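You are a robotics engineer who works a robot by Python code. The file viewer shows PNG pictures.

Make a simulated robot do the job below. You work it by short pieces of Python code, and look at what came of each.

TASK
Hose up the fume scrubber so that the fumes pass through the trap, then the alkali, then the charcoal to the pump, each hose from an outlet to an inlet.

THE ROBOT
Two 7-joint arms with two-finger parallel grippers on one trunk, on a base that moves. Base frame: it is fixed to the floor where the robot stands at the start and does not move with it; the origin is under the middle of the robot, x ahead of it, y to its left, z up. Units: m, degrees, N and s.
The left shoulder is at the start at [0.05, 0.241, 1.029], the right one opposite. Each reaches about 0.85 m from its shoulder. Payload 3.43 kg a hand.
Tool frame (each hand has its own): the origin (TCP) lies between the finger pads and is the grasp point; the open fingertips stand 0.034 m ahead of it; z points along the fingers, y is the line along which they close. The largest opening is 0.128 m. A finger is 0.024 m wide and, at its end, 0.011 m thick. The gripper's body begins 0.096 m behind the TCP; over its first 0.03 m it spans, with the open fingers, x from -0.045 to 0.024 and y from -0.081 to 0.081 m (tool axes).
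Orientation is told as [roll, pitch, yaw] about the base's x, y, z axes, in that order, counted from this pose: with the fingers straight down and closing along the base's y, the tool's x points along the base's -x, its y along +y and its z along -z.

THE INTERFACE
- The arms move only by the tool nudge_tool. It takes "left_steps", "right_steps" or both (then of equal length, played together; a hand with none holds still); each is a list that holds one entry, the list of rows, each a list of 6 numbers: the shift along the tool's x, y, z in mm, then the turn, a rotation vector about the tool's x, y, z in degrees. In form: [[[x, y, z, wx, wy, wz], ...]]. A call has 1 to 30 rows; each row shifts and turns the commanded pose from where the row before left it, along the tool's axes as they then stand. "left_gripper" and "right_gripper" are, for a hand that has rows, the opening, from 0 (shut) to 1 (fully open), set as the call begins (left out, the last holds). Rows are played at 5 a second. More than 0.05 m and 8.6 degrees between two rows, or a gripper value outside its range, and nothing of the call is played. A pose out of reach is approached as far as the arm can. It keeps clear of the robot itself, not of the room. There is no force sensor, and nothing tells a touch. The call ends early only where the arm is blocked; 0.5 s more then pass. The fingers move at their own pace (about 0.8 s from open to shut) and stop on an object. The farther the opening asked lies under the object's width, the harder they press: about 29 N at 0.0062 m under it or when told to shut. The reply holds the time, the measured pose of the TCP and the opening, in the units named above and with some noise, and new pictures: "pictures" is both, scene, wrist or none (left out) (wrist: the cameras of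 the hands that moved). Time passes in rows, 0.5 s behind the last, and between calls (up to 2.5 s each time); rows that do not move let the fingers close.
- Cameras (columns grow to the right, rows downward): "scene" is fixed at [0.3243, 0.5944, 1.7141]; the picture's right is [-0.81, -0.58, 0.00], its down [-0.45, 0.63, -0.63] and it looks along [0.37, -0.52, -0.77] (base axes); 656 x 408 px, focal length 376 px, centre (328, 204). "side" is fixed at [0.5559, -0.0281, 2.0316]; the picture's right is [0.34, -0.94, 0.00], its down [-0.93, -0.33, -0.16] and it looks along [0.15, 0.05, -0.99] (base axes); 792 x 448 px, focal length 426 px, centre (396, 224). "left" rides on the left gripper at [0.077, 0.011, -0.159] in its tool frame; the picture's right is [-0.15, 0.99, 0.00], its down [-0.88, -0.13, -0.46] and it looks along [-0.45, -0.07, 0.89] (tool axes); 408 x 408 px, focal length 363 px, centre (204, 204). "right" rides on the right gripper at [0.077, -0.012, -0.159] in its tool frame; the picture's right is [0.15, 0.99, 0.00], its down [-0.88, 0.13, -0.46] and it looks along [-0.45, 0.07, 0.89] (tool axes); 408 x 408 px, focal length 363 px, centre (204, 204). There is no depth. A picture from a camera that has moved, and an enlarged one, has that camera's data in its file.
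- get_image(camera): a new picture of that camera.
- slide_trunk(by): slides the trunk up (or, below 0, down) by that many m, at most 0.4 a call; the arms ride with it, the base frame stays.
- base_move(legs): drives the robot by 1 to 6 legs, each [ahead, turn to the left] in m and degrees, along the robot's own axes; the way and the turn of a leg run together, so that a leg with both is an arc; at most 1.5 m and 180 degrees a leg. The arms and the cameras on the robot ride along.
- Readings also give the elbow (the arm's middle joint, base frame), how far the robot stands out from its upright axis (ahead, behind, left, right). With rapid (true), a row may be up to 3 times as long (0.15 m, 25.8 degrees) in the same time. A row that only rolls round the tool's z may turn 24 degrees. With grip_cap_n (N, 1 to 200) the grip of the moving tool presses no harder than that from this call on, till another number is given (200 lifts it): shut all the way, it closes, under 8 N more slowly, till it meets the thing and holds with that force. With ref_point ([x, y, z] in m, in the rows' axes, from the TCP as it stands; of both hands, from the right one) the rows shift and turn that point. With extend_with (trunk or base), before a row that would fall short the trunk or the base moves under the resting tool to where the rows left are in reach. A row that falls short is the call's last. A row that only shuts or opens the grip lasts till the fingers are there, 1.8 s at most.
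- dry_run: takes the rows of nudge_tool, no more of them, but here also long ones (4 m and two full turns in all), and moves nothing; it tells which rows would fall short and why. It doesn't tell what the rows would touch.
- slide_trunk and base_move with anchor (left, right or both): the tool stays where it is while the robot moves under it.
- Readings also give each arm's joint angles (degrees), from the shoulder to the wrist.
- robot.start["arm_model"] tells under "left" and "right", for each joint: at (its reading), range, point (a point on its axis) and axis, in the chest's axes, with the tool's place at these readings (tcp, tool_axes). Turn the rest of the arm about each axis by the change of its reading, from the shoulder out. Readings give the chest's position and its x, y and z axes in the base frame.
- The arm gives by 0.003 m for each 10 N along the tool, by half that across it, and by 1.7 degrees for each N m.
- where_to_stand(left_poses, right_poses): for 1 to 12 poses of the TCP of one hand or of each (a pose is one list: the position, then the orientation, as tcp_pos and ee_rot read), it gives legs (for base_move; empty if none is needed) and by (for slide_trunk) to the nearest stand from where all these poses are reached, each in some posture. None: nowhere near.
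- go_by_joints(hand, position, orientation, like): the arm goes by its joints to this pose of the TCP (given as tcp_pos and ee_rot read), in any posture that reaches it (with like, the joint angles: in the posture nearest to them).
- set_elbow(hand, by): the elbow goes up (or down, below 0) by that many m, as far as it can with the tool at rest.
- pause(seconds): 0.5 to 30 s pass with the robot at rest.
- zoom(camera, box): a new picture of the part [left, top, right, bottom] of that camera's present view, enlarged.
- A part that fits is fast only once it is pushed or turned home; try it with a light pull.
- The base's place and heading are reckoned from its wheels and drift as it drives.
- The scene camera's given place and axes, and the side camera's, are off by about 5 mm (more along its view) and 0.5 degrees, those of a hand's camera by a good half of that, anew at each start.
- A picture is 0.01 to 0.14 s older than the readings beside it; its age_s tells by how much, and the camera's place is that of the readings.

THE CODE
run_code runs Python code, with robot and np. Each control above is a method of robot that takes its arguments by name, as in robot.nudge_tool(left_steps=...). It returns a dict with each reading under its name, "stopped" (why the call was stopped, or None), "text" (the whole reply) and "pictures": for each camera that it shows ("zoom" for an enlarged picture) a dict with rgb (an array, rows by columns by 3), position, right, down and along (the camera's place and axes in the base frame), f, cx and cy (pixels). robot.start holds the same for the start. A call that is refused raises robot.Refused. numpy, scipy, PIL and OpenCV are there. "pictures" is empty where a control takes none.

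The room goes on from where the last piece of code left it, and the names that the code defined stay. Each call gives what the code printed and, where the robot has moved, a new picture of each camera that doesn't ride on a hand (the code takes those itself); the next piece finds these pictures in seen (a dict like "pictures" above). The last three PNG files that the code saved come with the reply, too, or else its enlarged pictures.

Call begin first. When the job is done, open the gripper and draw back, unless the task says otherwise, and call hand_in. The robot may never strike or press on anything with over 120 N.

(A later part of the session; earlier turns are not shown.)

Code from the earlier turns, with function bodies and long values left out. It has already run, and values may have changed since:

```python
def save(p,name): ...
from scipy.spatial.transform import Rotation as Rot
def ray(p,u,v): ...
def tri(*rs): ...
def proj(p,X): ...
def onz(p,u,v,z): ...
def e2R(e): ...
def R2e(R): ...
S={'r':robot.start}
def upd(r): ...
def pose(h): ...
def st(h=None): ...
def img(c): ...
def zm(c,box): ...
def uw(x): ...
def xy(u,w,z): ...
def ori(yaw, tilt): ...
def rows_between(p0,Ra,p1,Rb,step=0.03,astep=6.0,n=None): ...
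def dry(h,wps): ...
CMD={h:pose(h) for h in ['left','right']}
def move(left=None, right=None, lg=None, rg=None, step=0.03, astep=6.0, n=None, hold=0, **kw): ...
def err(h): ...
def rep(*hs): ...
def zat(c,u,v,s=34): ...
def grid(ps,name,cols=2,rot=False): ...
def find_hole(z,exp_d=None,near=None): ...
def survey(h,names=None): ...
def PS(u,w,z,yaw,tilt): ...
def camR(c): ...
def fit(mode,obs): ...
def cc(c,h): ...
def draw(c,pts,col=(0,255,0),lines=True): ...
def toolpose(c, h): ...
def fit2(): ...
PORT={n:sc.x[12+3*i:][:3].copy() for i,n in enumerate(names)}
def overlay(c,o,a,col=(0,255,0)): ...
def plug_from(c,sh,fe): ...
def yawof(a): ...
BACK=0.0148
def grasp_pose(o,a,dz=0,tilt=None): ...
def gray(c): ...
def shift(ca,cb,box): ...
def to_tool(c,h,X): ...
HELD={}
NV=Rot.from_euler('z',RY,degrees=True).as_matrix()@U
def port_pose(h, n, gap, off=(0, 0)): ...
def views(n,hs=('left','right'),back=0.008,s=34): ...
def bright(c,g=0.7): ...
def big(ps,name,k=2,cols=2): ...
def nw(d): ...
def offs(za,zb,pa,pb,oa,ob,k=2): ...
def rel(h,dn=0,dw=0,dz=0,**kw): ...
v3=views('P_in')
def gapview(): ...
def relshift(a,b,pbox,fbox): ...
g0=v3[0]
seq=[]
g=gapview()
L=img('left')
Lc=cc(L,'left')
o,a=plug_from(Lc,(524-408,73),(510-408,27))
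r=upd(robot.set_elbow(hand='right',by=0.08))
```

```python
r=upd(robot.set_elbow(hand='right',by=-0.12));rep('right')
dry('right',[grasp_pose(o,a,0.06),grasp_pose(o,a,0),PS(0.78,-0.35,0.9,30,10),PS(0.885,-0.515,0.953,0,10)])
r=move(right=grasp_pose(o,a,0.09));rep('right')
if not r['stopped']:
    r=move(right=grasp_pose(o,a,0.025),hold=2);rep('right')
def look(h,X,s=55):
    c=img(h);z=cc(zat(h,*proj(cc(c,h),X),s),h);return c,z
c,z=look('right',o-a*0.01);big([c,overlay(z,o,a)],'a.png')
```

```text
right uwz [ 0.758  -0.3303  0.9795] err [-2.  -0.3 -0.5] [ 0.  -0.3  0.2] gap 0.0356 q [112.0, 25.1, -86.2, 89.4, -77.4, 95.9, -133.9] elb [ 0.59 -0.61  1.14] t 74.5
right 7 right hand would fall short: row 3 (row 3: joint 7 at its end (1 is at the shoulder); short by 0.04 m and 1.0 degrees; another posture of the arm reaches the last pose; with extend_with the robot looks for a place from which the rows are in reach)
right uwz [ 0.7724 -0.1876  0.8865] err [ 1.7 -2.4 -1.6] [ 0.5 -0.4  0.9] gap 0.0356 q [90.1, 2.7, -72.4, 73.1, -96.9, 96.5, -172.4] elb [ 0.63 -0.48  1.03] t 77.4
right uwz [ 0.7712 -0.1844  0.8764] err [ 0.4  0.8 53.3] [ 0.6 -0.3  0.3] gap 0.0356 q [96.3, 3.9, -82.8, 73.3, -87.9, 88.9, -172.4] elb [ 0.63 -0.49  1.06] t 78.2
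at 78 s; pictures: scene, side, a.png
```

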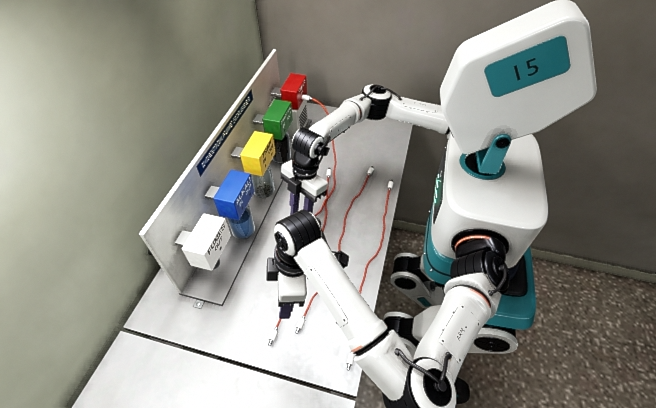

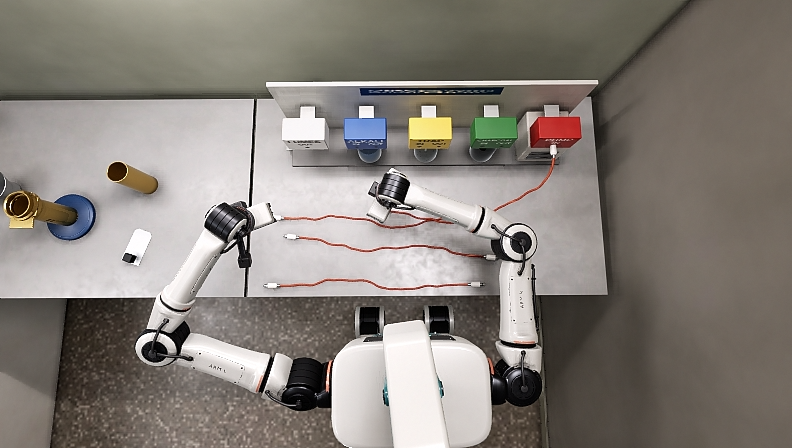

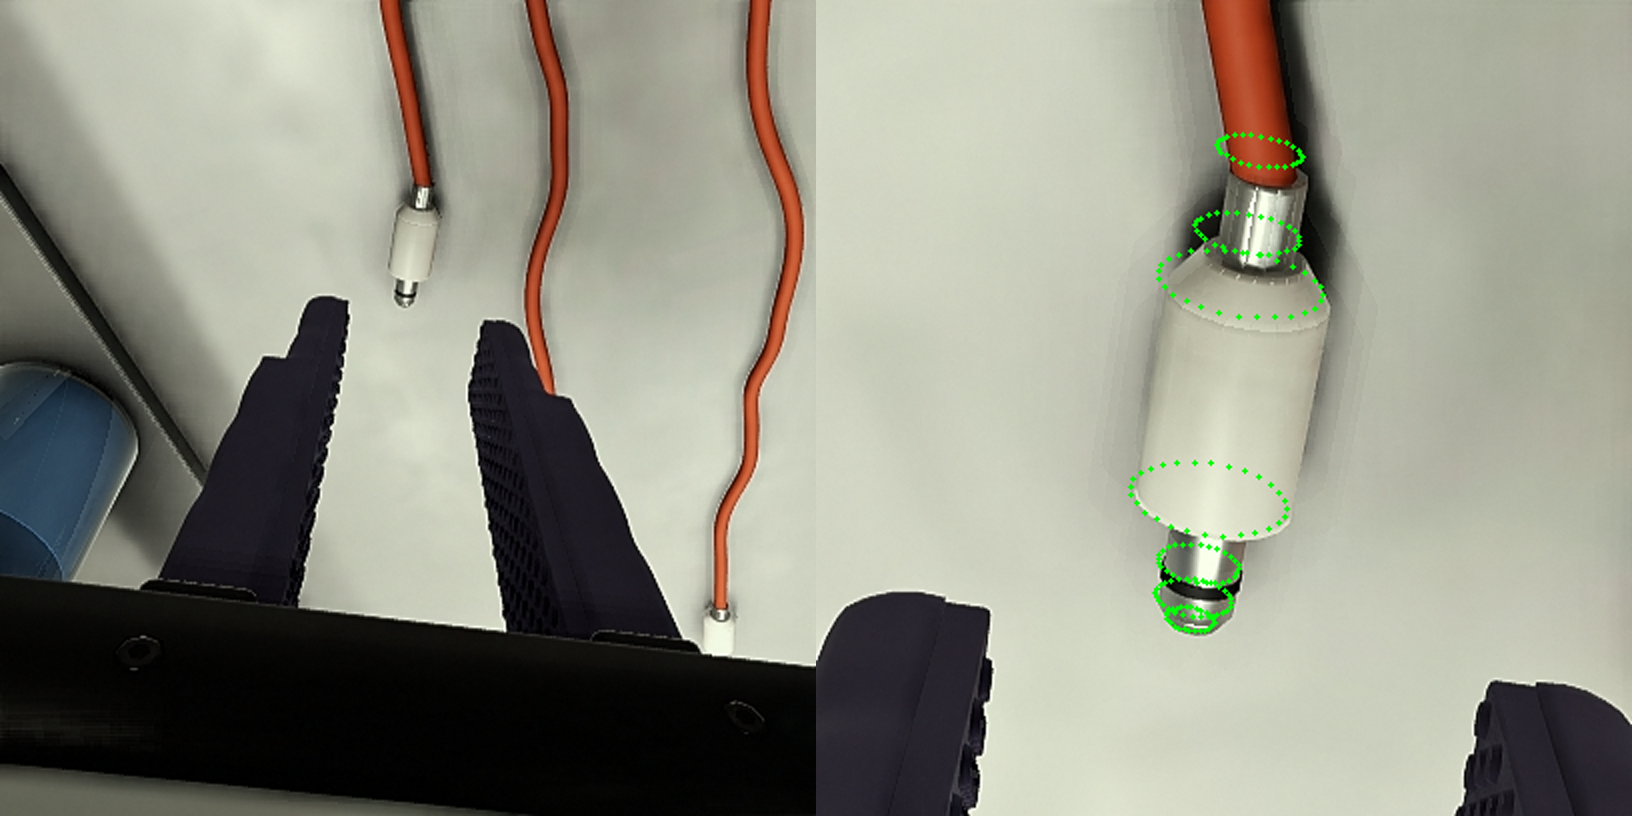

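```python
print(S['r']['text'][:300])
CMD['right']=pose('right')
r=move(right=(CMD['right'][0]+np.array([0,0,0.07]),ori(50,10)),left=PS(0.70,0.12,1.05,20,10),hold=1);rep()
r=upd(robot.slide_trunk(by=-0.11));st()
for h in CMD: CMD[h]=pose(h)
o,a=plug_from(z,((1212-816)/2,540/2),((1268-816)/2,188/2))
dry('right',[grasp_pose(o,a,0.02),grasp_pose(o,a,0)])
dry('right',[grasp_pose(o,a,0.02,14),grasp_pose(o,a,0,14)])
```

```text
t: 78.2
left_tcp_pos: [0.6159, 0.3577, 0.9793]
left_ee_rot: [-0.2, -10.0, 40.5]
left_finger_gap: 0.0388
left_joint angles: [129.0, 67.1, -102.4, 104.1, -78.0, 103.7, -123.5]
left_elbow: [0.3096, 0.4047, 1.105]
right_tcp_pos: [0.7871, 0.096, 0.8764]
right_ee_rot: [-0.5, -10.3, 82.7]
right_finger_gap:
left uwz [0.7018 0.1212 1.0485] err [ 1.8  1.2 -1.5] [ 0.3 -0.  -0.1] gap 0.0388 q [133.6, 61.6, -99.2, 94.9, -74.6, 111.2, -126.0] elb [0.44 0.25 1.14] t 79.2
right uwz [ 0.7721 -0.1845  0.9454] err [ 0.9 -0.1 -1. ] [-0.3  0.2 -0.1] gap 0.0356 q [103.1, 1.3, -79.8, 67.8, -84.4, 95.1, -162.0] elb [ 0.63 -0.48  1.1 ] t 79.2
left [0.6165, 0.3597, 0.9404] [-0.2, -10.0, 40.5] gap 0.0388 q [134.3, 61.4, -99.9, 94.7, -74.4, 111.0, -126.2] elb [0.3271, 0.3937, 1.0302]
right [0.7876, 0.0968, 0.8357] [0.2, -9.8, 70.7] gap 0.0356 q [103.1, 1.2, -79.6, 67.6, -84.5, 95.3, -162.3] elb [0.7495, -0.2321, 0.9879]
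t 81.1 base [0.3437, -0.1391, 20.6] out [0.555, 0.28, 0.568, 0.294] chest [0.3413, -0.1391, 0.916] [-0.087, 0.314]
shoulder [ 0.7799 -0.166   0.769 ] yaw 62.0 len 0.0346
right 2 every row is in reach
right 2 every row is in reach
at 81 s; pictures: scene, side
```

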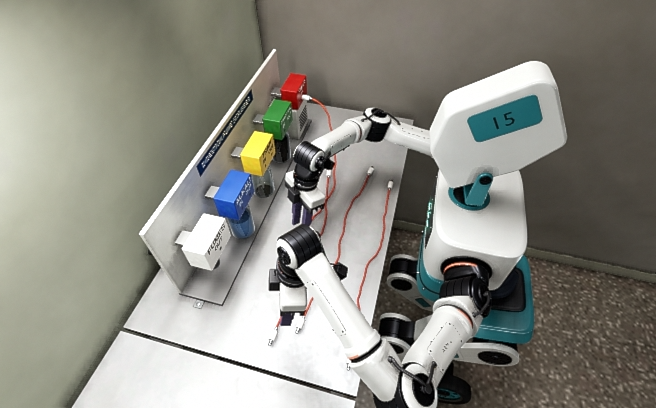

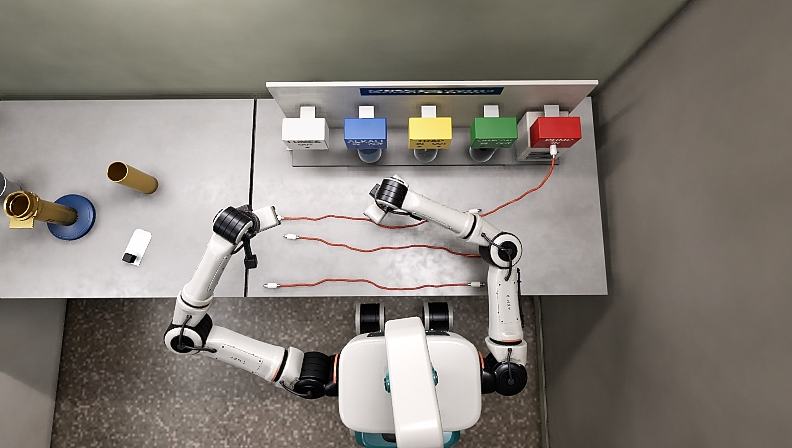

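```python
def actual(h):
    p,R=toolpose(img(h),h);return p,R
def goto(h,T,corr=True,**kw):
    kw.setdefault('hold',2)
    off=OFF.get(h,np.zeros(3))
    r=move(**{h:(T[0]-off,T[1])},**kw)
    p,R=actual(h);e=p-T[0]
    if np.linalg.norm(e)>0.008: print('large error',uw(e)*1000);return r
    OFF[h]=off+e
    if corr and np.linalg.norm(e)>0.0008:
        r=move(**{h:(T[0]-OFF[h],T[1])},n=1,hold=2);p,R=actual(h);e=p-T[0]
    print(h,'goto err',np.round(uw(e)*1000,1),np.round(np.degrees(Rot.from_matrix(T[1].T@R).as_rotvec()),1),'q',S['r'][h+'_joint angles'])
    return r
OFF={}
r=goto('right',grasp_pose(o,a,0.035),corr=False)
r=goto('right',grasp_pose(o,a,0.008))
c,z=look('right',o-a*0.01,50);big([z,overlay(z,o,a)],'a.png')
```

```text
right goto err [-1.1 -0.5 -0.8] [ 0.4 -0.2  0.7] q [95.9, 1.0, -70.5, 69.4, -92.8, 100.4, -172.6]
large error [-0.546  -2.2824 19.1306]
at 83 s; pictures: scene, side, a.png
```

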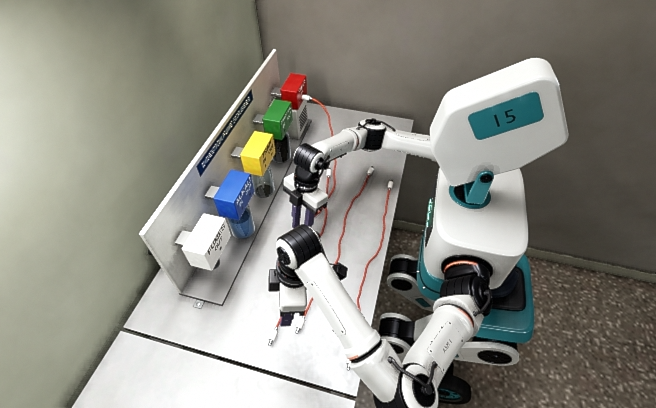

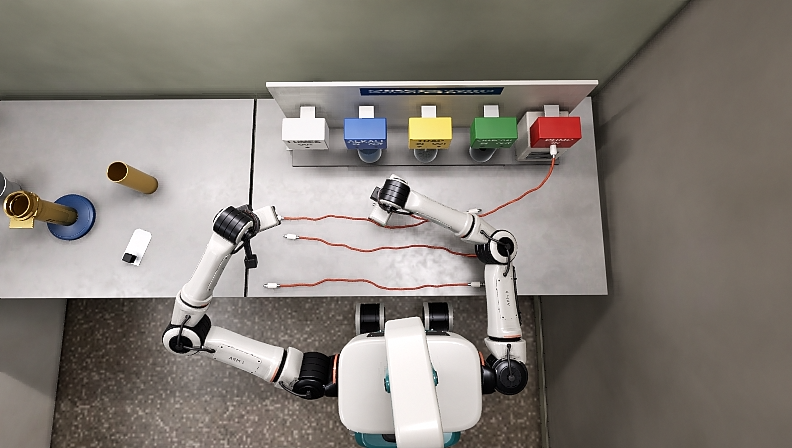

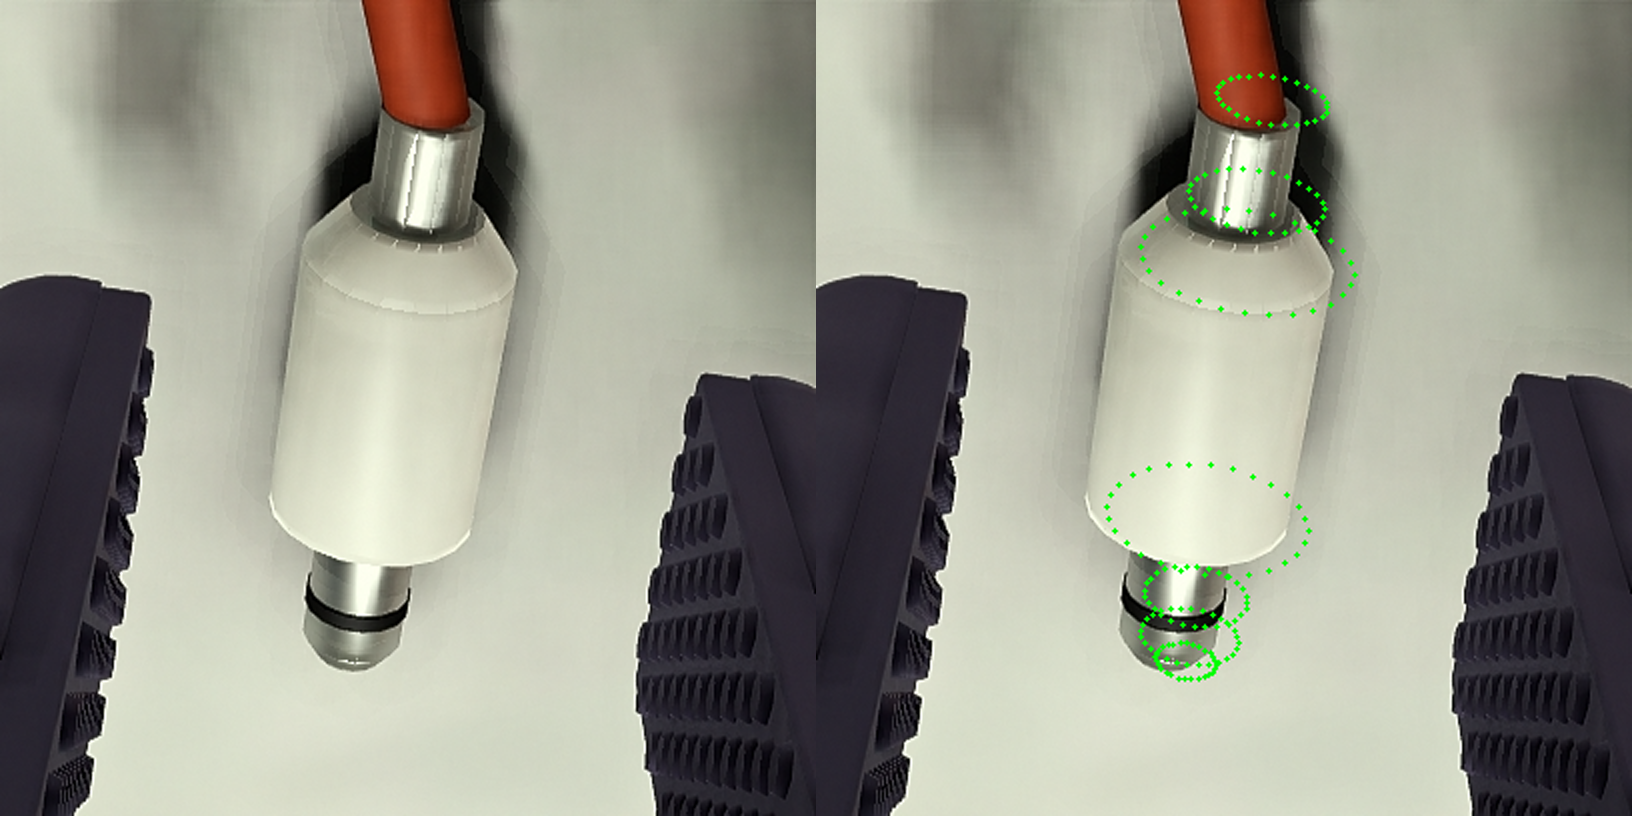

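```python
rep('right')
o,a=plug_from(z,(368/2,565/2),(430/2,127/2))
def resync(h):
    CMD[h]=actual(h);OFF[h]=np.zeros(3)
resync('right')
def yawed(a,deg): return Rot.from_euler('z',deg,degrees=True).as_matrix()@a
ag=yawed(a,-3)
def gpose(dz,ag=None,tilt=None):
    ag=a if ag is None else ag
    return grasp_pose(o-a*BACK+ag*BACK,ag,dz,tilt)
r=goto('right',gpose(0.035,ag))
r=upd(robot.slide_trunk(by=-0.028))
for h in CMD: CMD[h]=(CMD[h][0]-np.array([0,0,0.028]),CMD[h][1])
rep();p,R=actual('right');print('to go',uw(gpose(0,ag)[0]-p)*1000)
c,z=look('right',o-a*0.01,50);big([z,overlay(z,o,a)],'a.png')
```

```text
right uwz [ 0.7702 -0.1873  0.8239] err [-1.1 -3.5 17. ] [0.3 0.  0.7] gap 0.0356 q [93.8, 0.9, -69.0, 69.9, -95.2, 101.1, -172.7] elb [ 0.63 -0.48  0.95] t 83.3
shoulder [ 0.7811 -0.1674  0.769 ] yaw 62.1 len 0.0349
right goto err [ 0.6 -0.9  0.3] [ 0.1 -0.2  0.2] q [96.2, 0.9, -70.1, 68.8, -93.1, 100.7, -170.7]
left uwz [0.7033 0.1218 0.9111] err [ 0.  -0.4 -1.3] [0. 0. 0.] gap 0.0388 q [133.7, 62.2, -100.4, 96.0, -74.8, 110.0, -125.8] elb [0.44 0.26 1.01] t 85.8
right uwz [ 0.7707 -0.1872  0.8041] err [-0.7 -0.  -1.5] [ 0.  -0.2  0.2] gap 0.0356 q [95.7, 1.2, -70.7, 69.5, -93.2, 100.0, -170.5] elb [ 0.63 -0.48  0.93] t 85.8
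to go [-0.6145  0.6308 -6.9417]
at 86 s; pictures: scene, side, a.png
```

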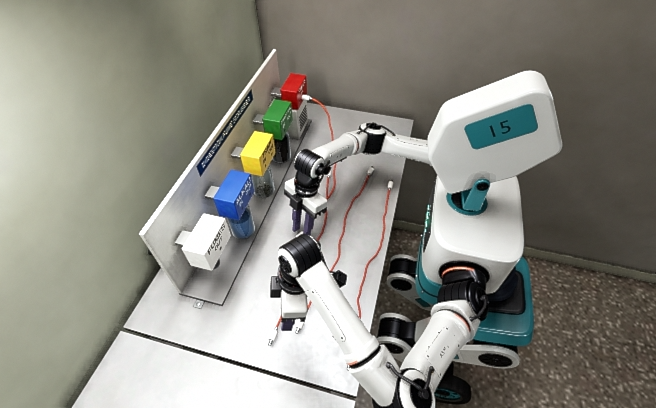

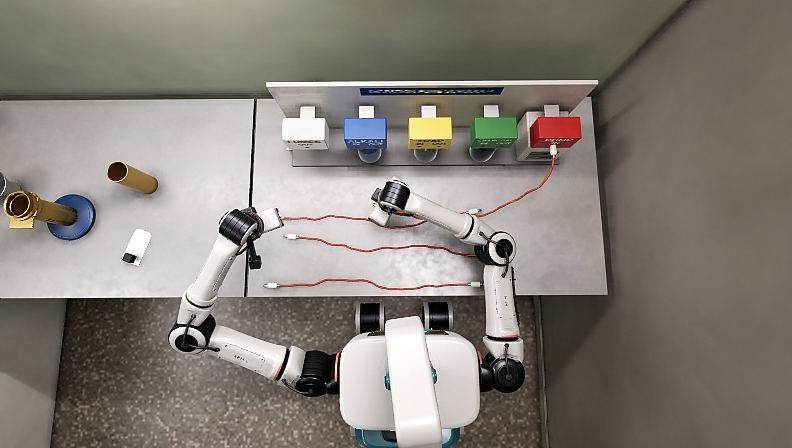

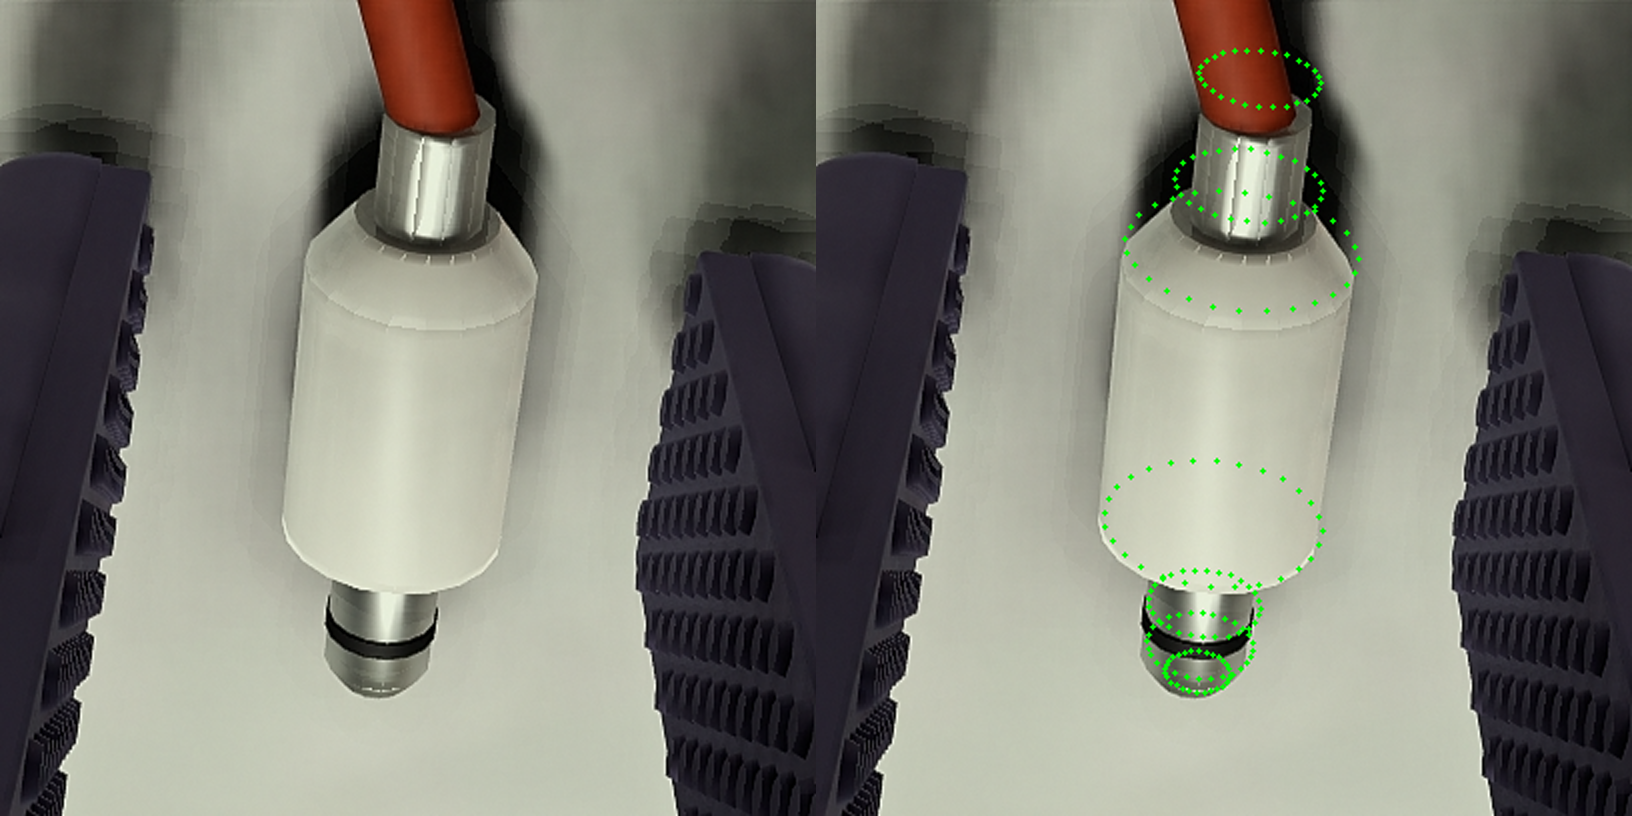

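```python
PROF=[(0.0145,0.0025),(0.012,0.004),(0.009,0.0042),(0.0,0.008),(-0.0215,0.008),(-0.026,0.005),(-0.034,0.004)]
r=move(right=(CMD['right'][0]+xy(-0.0003,0.0005,-0.0065),CMD['right'][1]),n=2,hold=2);rep('right')
p,R=actual('right');print('to go',uw(gpose(0,ag)[0]-p)*1000)
z0=zat('right',200,186,45)
r=move(right=CMD['right'],rg=0.0,n=1,hold=4);rep('right')
z1=zat('right',200,186,45)
r=upd(robot.slide_trunk(by=0.138))
for h in CMD: CMD[h]=(CMD[h][0]+np.array([0,0,0.138]),CMD[h][1])
rep()
z2=zat('right',200,186,45)
grid([z0,z1,z2,img('right')],'a.png')
```

```text
right uwz [ 0.7716 -0.1853  0.7977] err [ 0.6  1.4 -1.4] [ 0.  -0.2  0.2] gap 0.0356 q [95.0, 1.4, -71.1, 70.0, -93.6, 99.5, -170.3] elb [ 0.63 -0.48  0.93] t 86.7
to go [-0.8784  0.3978 -1.3012]
right uwz [ 0.7716 -0.1853  0.7978] err [ 0.6  1.4 -1.3] [ 0.  -0.2  0.2] gap 0.0147 q [95.0, 1.4, -71.1, 70.0, -93.6, 99.5, -170.3] elb [ 0.63 -0.48  0.93] t 88.3
left uwz [0.7019 0.1219 1.0492] err [-1.3 -0.4 -1.2] [0. 0. 0.] gap 0.0388 q [133.9, 62.0, -100.1, 95.7, -74.6, 110.5, -125.8] elb [0.44 0.26 1.14] t 90.6
right uwz [ 0.7711 -0.1866  0.9352] err [ 0.1  0.1 -1.9] [ 0.  -0.2  0.2] gap 0.0147 q [95.1, 1.1, -70.5, 69.5, -93.8, 100.0, -170.4] elb [ 0.63 -0.48  1.07] t 90.6
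at 91 s; pictures: scene, side, a.png
```

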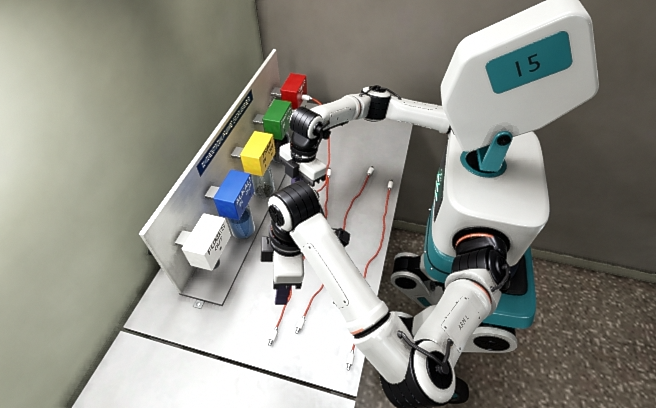

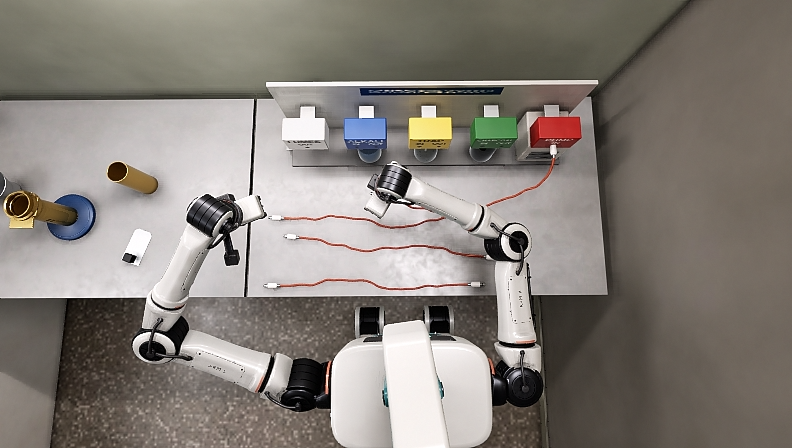

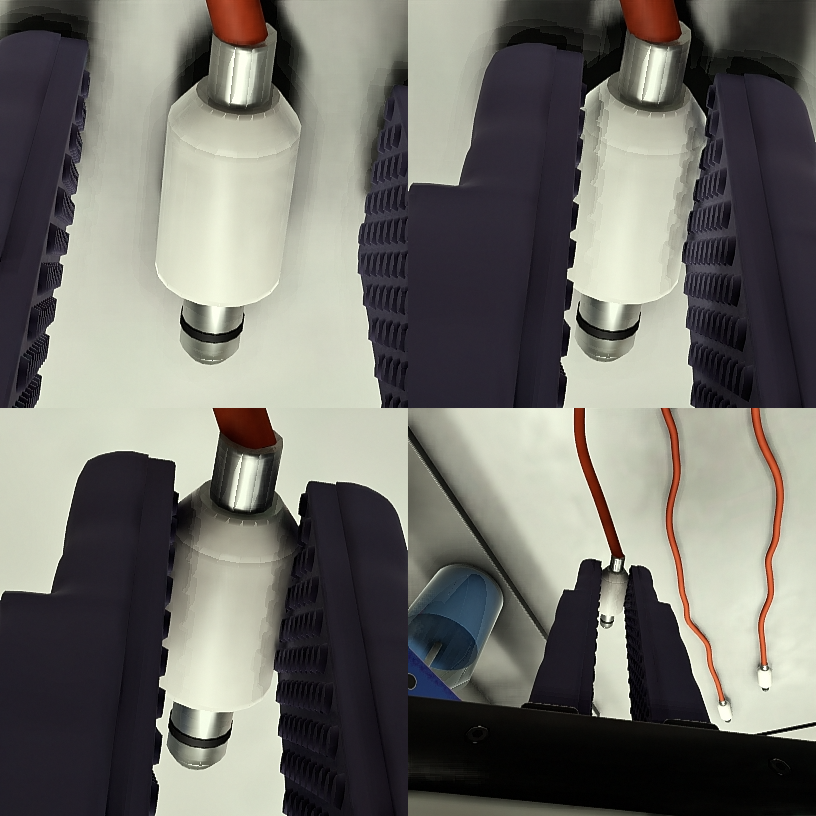

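```python
HELD['right']=(np.array([-0.0160,0.0,0.0318]),np.array([-0.9848,0,0.1736]))
r=move(right=PS(0.78,-0.33,0.97,25,10),step=0.02);rep('right')
r=goto('right',port_pose('right','C_out',0.05),step=0.02,corr=False)
dry('left',[PS(0.80,-0.19,0.97,-55,45)])
r=move(left=PS(0.80,-0.19,0.97,-55,45),lg=1.0,hold=2);rep('left')
r=goto('right',port_pose('right','C_out',0.022),step=0.01)
zl,zr=views('C_out');big([bright(zl),bright(zr)],'a.png')
```

```text
right uwz [ 0.7804 -0.3294  0.9681] err [ 0.4  0.6 -1.9] [-0.   0.1  0.4] gap 0.0147 q [101.4, 22.9, -75.0, 85.2, -87.1, 102.2, -141.1] elb [ 0.61 -0.59  1.1 ] t 92.5
right goto err [-0.9 -0.  -1.9] [-0.1  0.1  0.3] q [99.5, 40.3, -76.7, 77.9, -93.0, 102.7, -142.0]
left 3 every row is in reach
left uwz [ 0.7986 -0.1903  0.9679] err [-1.4 -0.3 -2.1] [0.1 0.2 0.4] gap 0.1277 q [106.5, 45.3, -91.5, 106.0, -81.5, 52.0, -172.5] elb [0.55 0.2  1.1 ] t 98.5
right goto err [1.  1.1 0.6] [-0.2  0.   0.3] q [100.1, 35.4, -77.5, 68.1, -94.6, 101.8, -147.1]
at 100 s; pictures: scene, side, a.png
```

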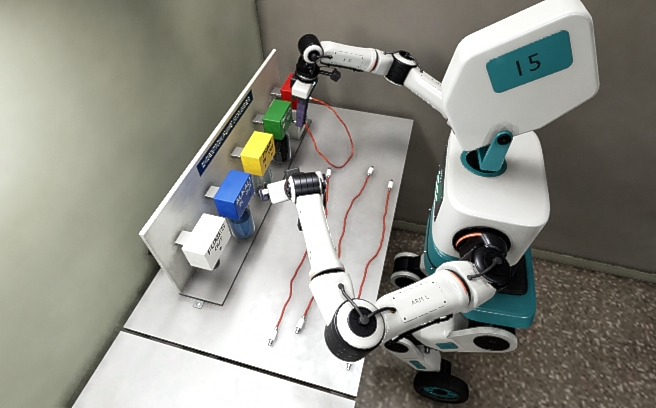

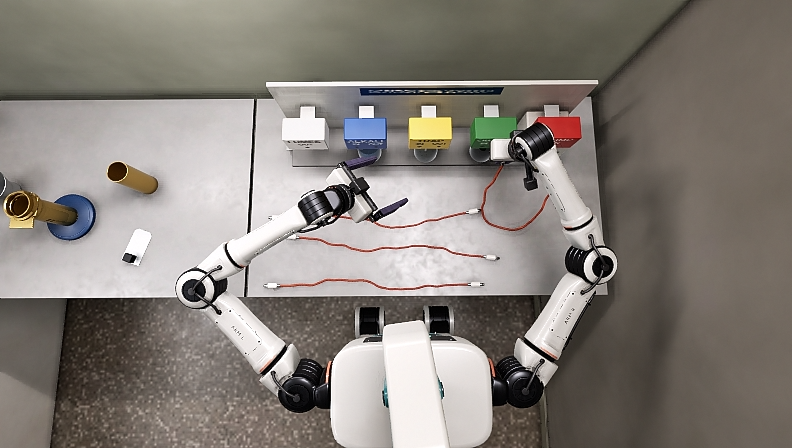

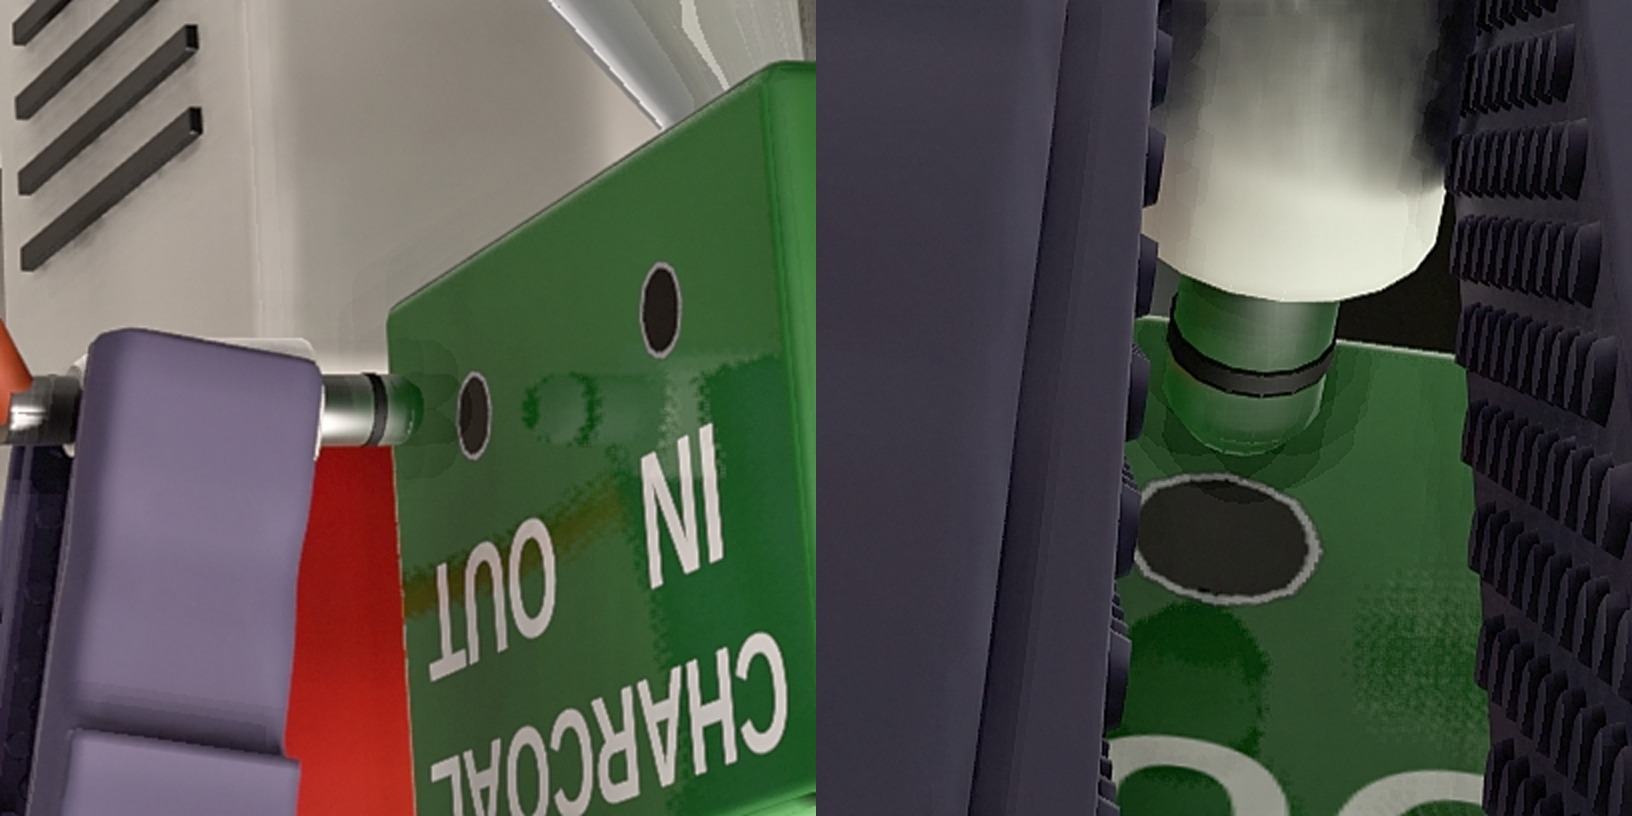

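```python
Xp,Xo=offs(zl,zr,(474,416),(408,539),(371.5,409),(437.5,334.5));d=nw(Xo-Xp)*1000
print('oring in tool',to_tool(zat('right',200,200),'right',Xo))
r=rel('right',-d[0]-8,-d[1],-d[2],n=3);rep('right')
v1=views('C_out')
r=rel('right',8,n=5);rep('right')
v2=views('C_out')
grid([bright(x) for x in v1+v2],'a.png')
```

```text
port [ 0.9089 -0.5136  0.9267] [0.0001, 0.0001] oring [ 0.8964 -0.5136  0.9257] [0.0003, 0.0003] oring-port mm [-12.4841  -0.1233  -0.9646]
oring in tool [-0.024   0.      0.0337]
right uwz [ 0.8714 -0.5146  0.956 ] err [-0.5  0.2 -2.2] [-0.2  0.1  0.2] gap 0.0147 q [100.5, 34.4, -77.6, 66.1, -94.8, 101.8, -148.1] elb [ 0.59 -0.65  1.08] t 101.3
right uwz [ 0.8776 -0.5161  0.9543] err [-2.3 -1.2 -3.9] [-0.4  0.2 -0.1] gap 0.0147 q [100.4, 33.2, -77.7, 63.4, -95.0, 101.5, -149.8] elb [ 0.58 -0.64  1.08] t 102.8
at 103 s; pictures: scene, side, a.png
```

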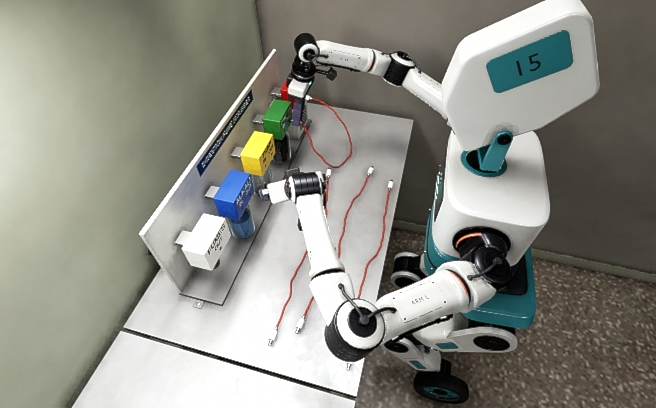

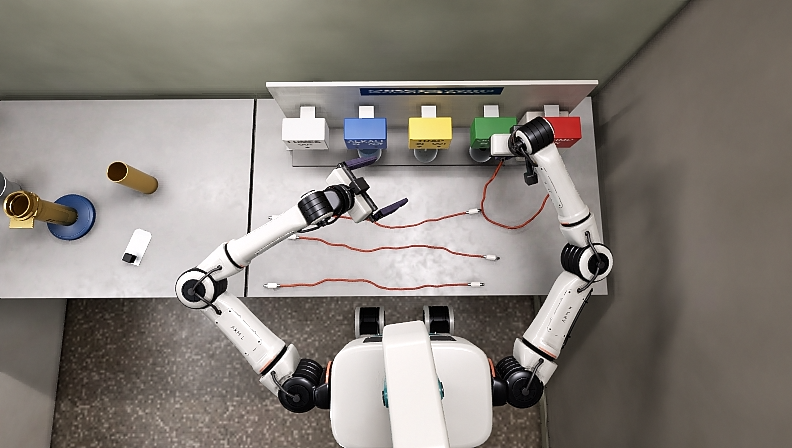

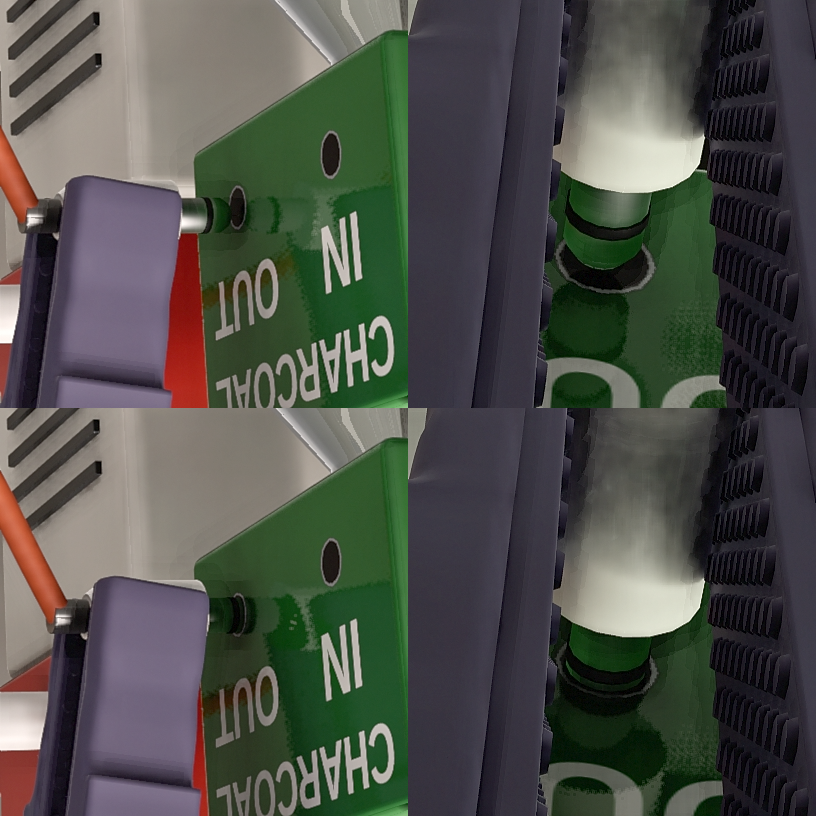

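```python
def seat(h,n,steps=(8,4,1.5,1,-3.5,-2,-1),dz=0,dw=0):
    for i,dn in enumerate(steps):
        r=rel(h,dn,dw if i==0 else 0,dz if i==0 else 0,n=max(2,int(abs(dn)/1.5)))
        p,R=actual(h)
        print(dn,'tip gap by cam',np.round(nw(p+R@HELD[h][0]-PORT[n])*1000,1),'err',np.round(err(h)[0],1),np.round(err(h)[1],1))
        if r['stopped']: break
seat('right','C_out',dz=-1.5)
v=views('C_out');big([bright(x) for x in v],'a.png')
```

```text
8 tip gap by cam [-4.   1.   1.5] err [-4.4 -0.2 -1.5] [-0.3  0.7  0. ]
4 tip gap by cam [0.7 0.7 0.4] err [-4.9 -0.  -3.2] [-0.2  0.7  0.1]
1.5 tip gap by cam [1.  0.7 0.4] err [-6.2 -0.  -3.2] [-0.2  0.7  0. ]
1 tip gap by cam [0.2 0.4 2. ] err [-7.1 -0.  -3.1] [-0.3  1.   0.1]
-3.5 tip gap by cam [-1.2  1.2  1.1] err [-3.8 -0.1 -3.3] [-0.2  0.5  0.1]
-2 tip gap by cam [-1.3  1.1  1.5] err [-2.  -0.  -3.5] [-0.2  0.1  0. ]
-1 tip gap by cam [0.3 0.2 1.6] err [-1.2 -0.1 -3.6] [-0.3 -0.2  0.1]
at 110 s; pictures: scene, side, a.png
```

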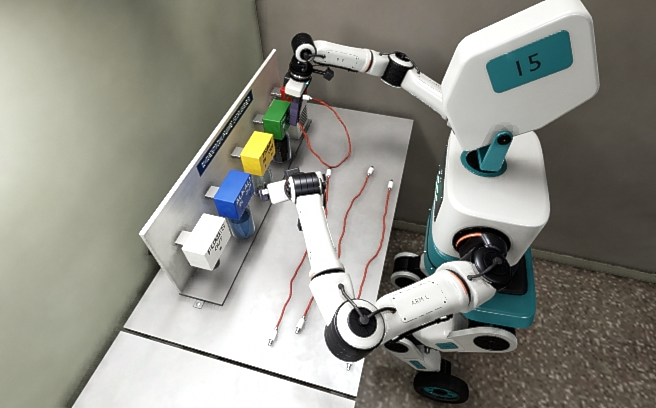

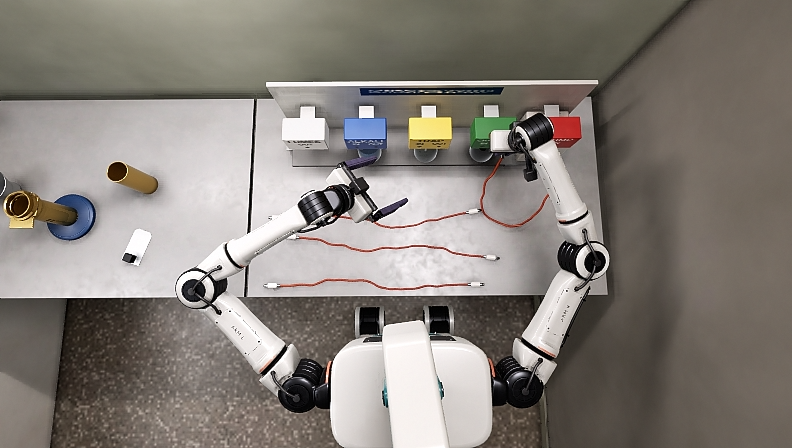

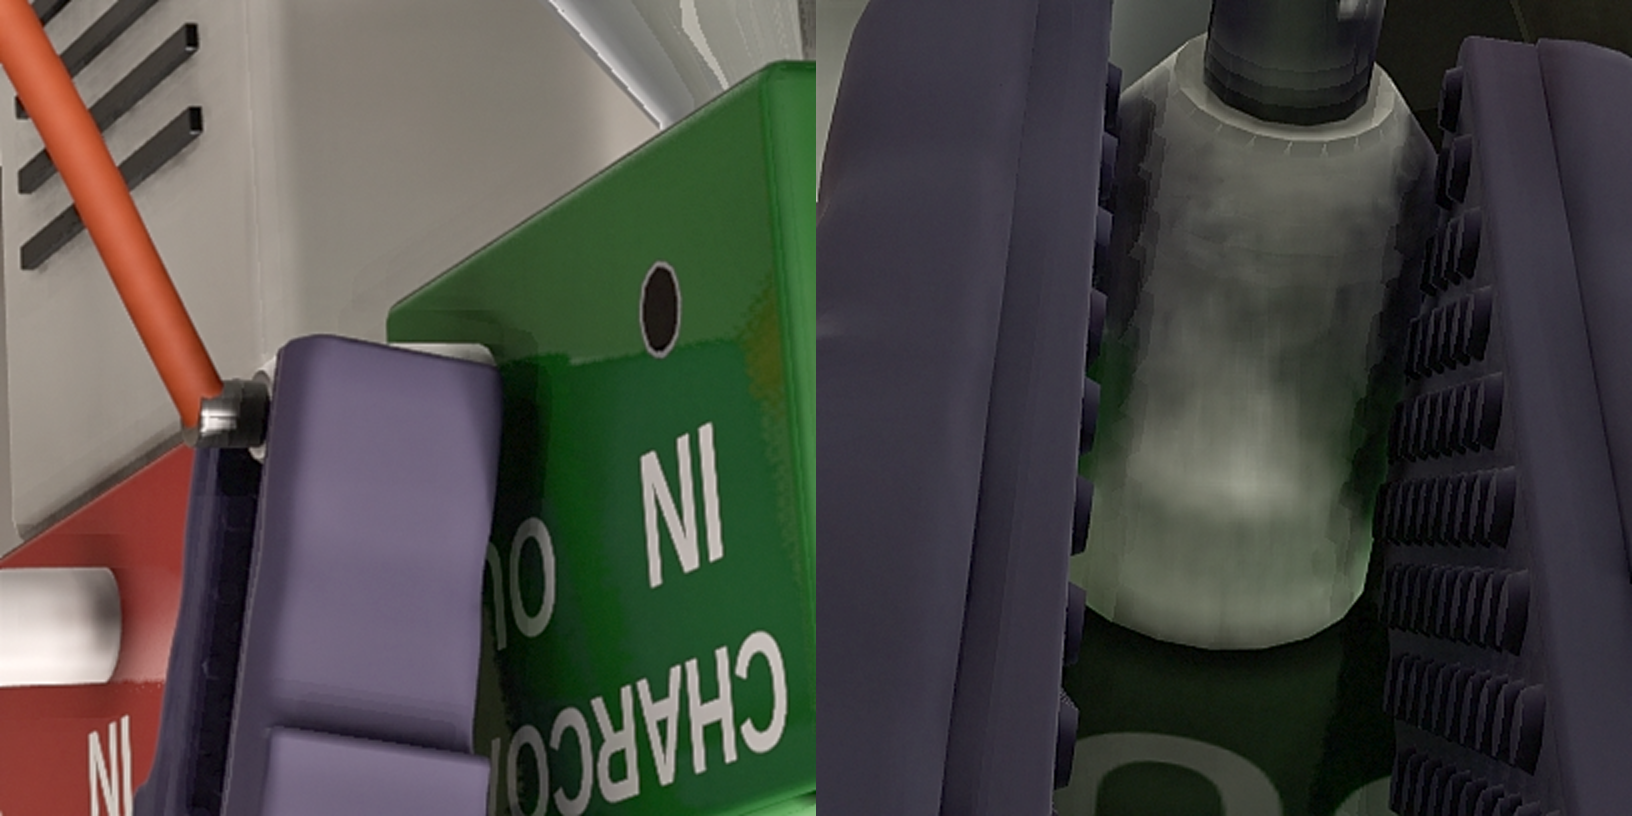

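```python
def release(h,back=1.0):
    rel(h,back,n=1,hold=1)
    move(**{h:CMD[h],h[0]+'g':0.26},n=1,hold=3)
    rel(h,-10,0,35,step=0.012,hold=0)
release('right')
r=rel('right',-50,0,20)
v=views('C_out',hs=('left',))
r=move(left=PS(0.745,0.13,0.90,90,10),right=PS(0.76,-0.44,1.0,-75,10),lg=0.28);rep()
r=move(left=PS(0.745,0.135,0.85,90,10),right=PS(0.76,-0.44,0.93,-75,10),hold=2);rep()
L=img('left');Rr=img('right');grid([bright(v[0]),L,Rr],'a.png',cols=3)
save(zm('scene',[280,80,400,200]),'b.png')
```

```text
left uwz [0.7455 0.1302 0.898 ] err [ 0.5  0.2 -2. ] [0.1 0.  0.2] gap 0.0361 q [117.3, 57.8, -109.1, 94.5, -83.9, 98.6, -56.3] elb [0.49 0.24 1.11] t 119.2
right uwz [ 0.7595 -0.4408  0.9963] err [-0.5 -0.8 -3.7] [0.  0.2 0.1] gap 0.0337 q [124.1, 29.5, -103.9, 84.2, -69.2, 102.7, -53.6] elb [ 0.55 -0.63  1.18] t 119.2
left uwz [0.7448 0.1342 0.8498] err [-0.2 -0.8 -0.2] [0.3 0.  0.3] gap 0.0361 q [112.1, 59.4, -110.6, 96.4, -87.7, 93.0, -55.5] elb [0.49 0.25 1.09] t 120.3
right uwz [ 0.7598 -0.4399  0.9262] err [-0.2  0.1 -3.8] [ 0.1  0.2 -0. ] gap 0.0337 q [117.9, 31.8, -106.0, 91.1, -74.0, 95.6, -49.6] elb [ 0.57 -0.64  1.16] t 120.3
at 120 s; pictures: scene, side, a.png, b.png
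```

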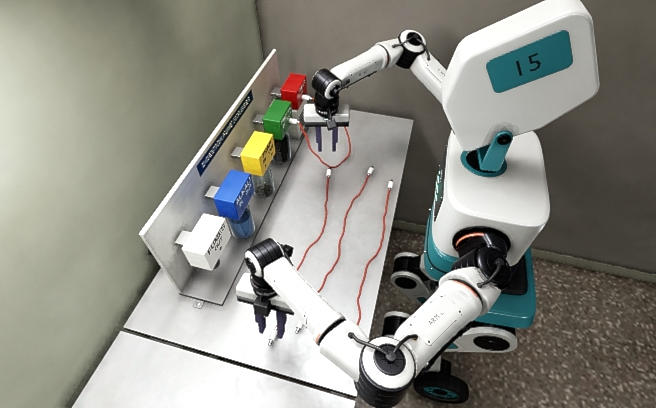

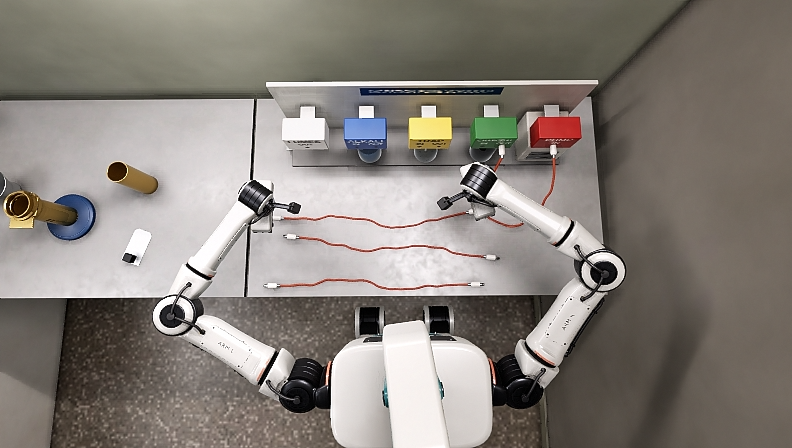

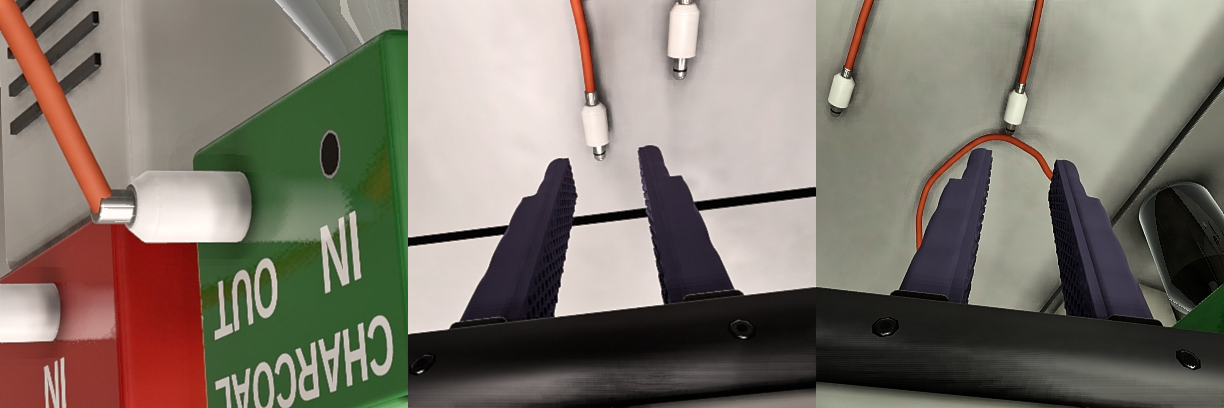

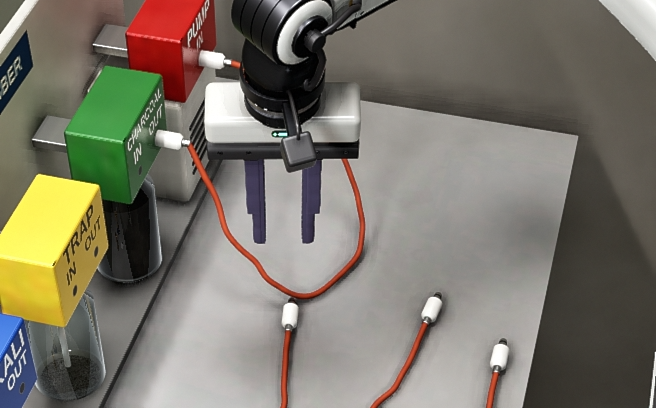

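```python
o,a=plug_from(cc(Rr,'right'),(1014-816,124),(1021-816,84))
r=goto('right',grasp_pose(o,a,0.03),corr=False)
c,z=look('right',o-a*0.01,45);big([c,z],'a.png')
```

```text
shoulder [ 0.7629 -0.4666  0.769 ] yaw -76.9 len 0.0337
right goto err [1.8 2.  3.3] [ 0.2 -0.   0.3] q [109.8, 33.1, -111.5, 95.7, -81.2, 85.7, -44.0]
at 122 s; pictures: scene, side, a.png
```

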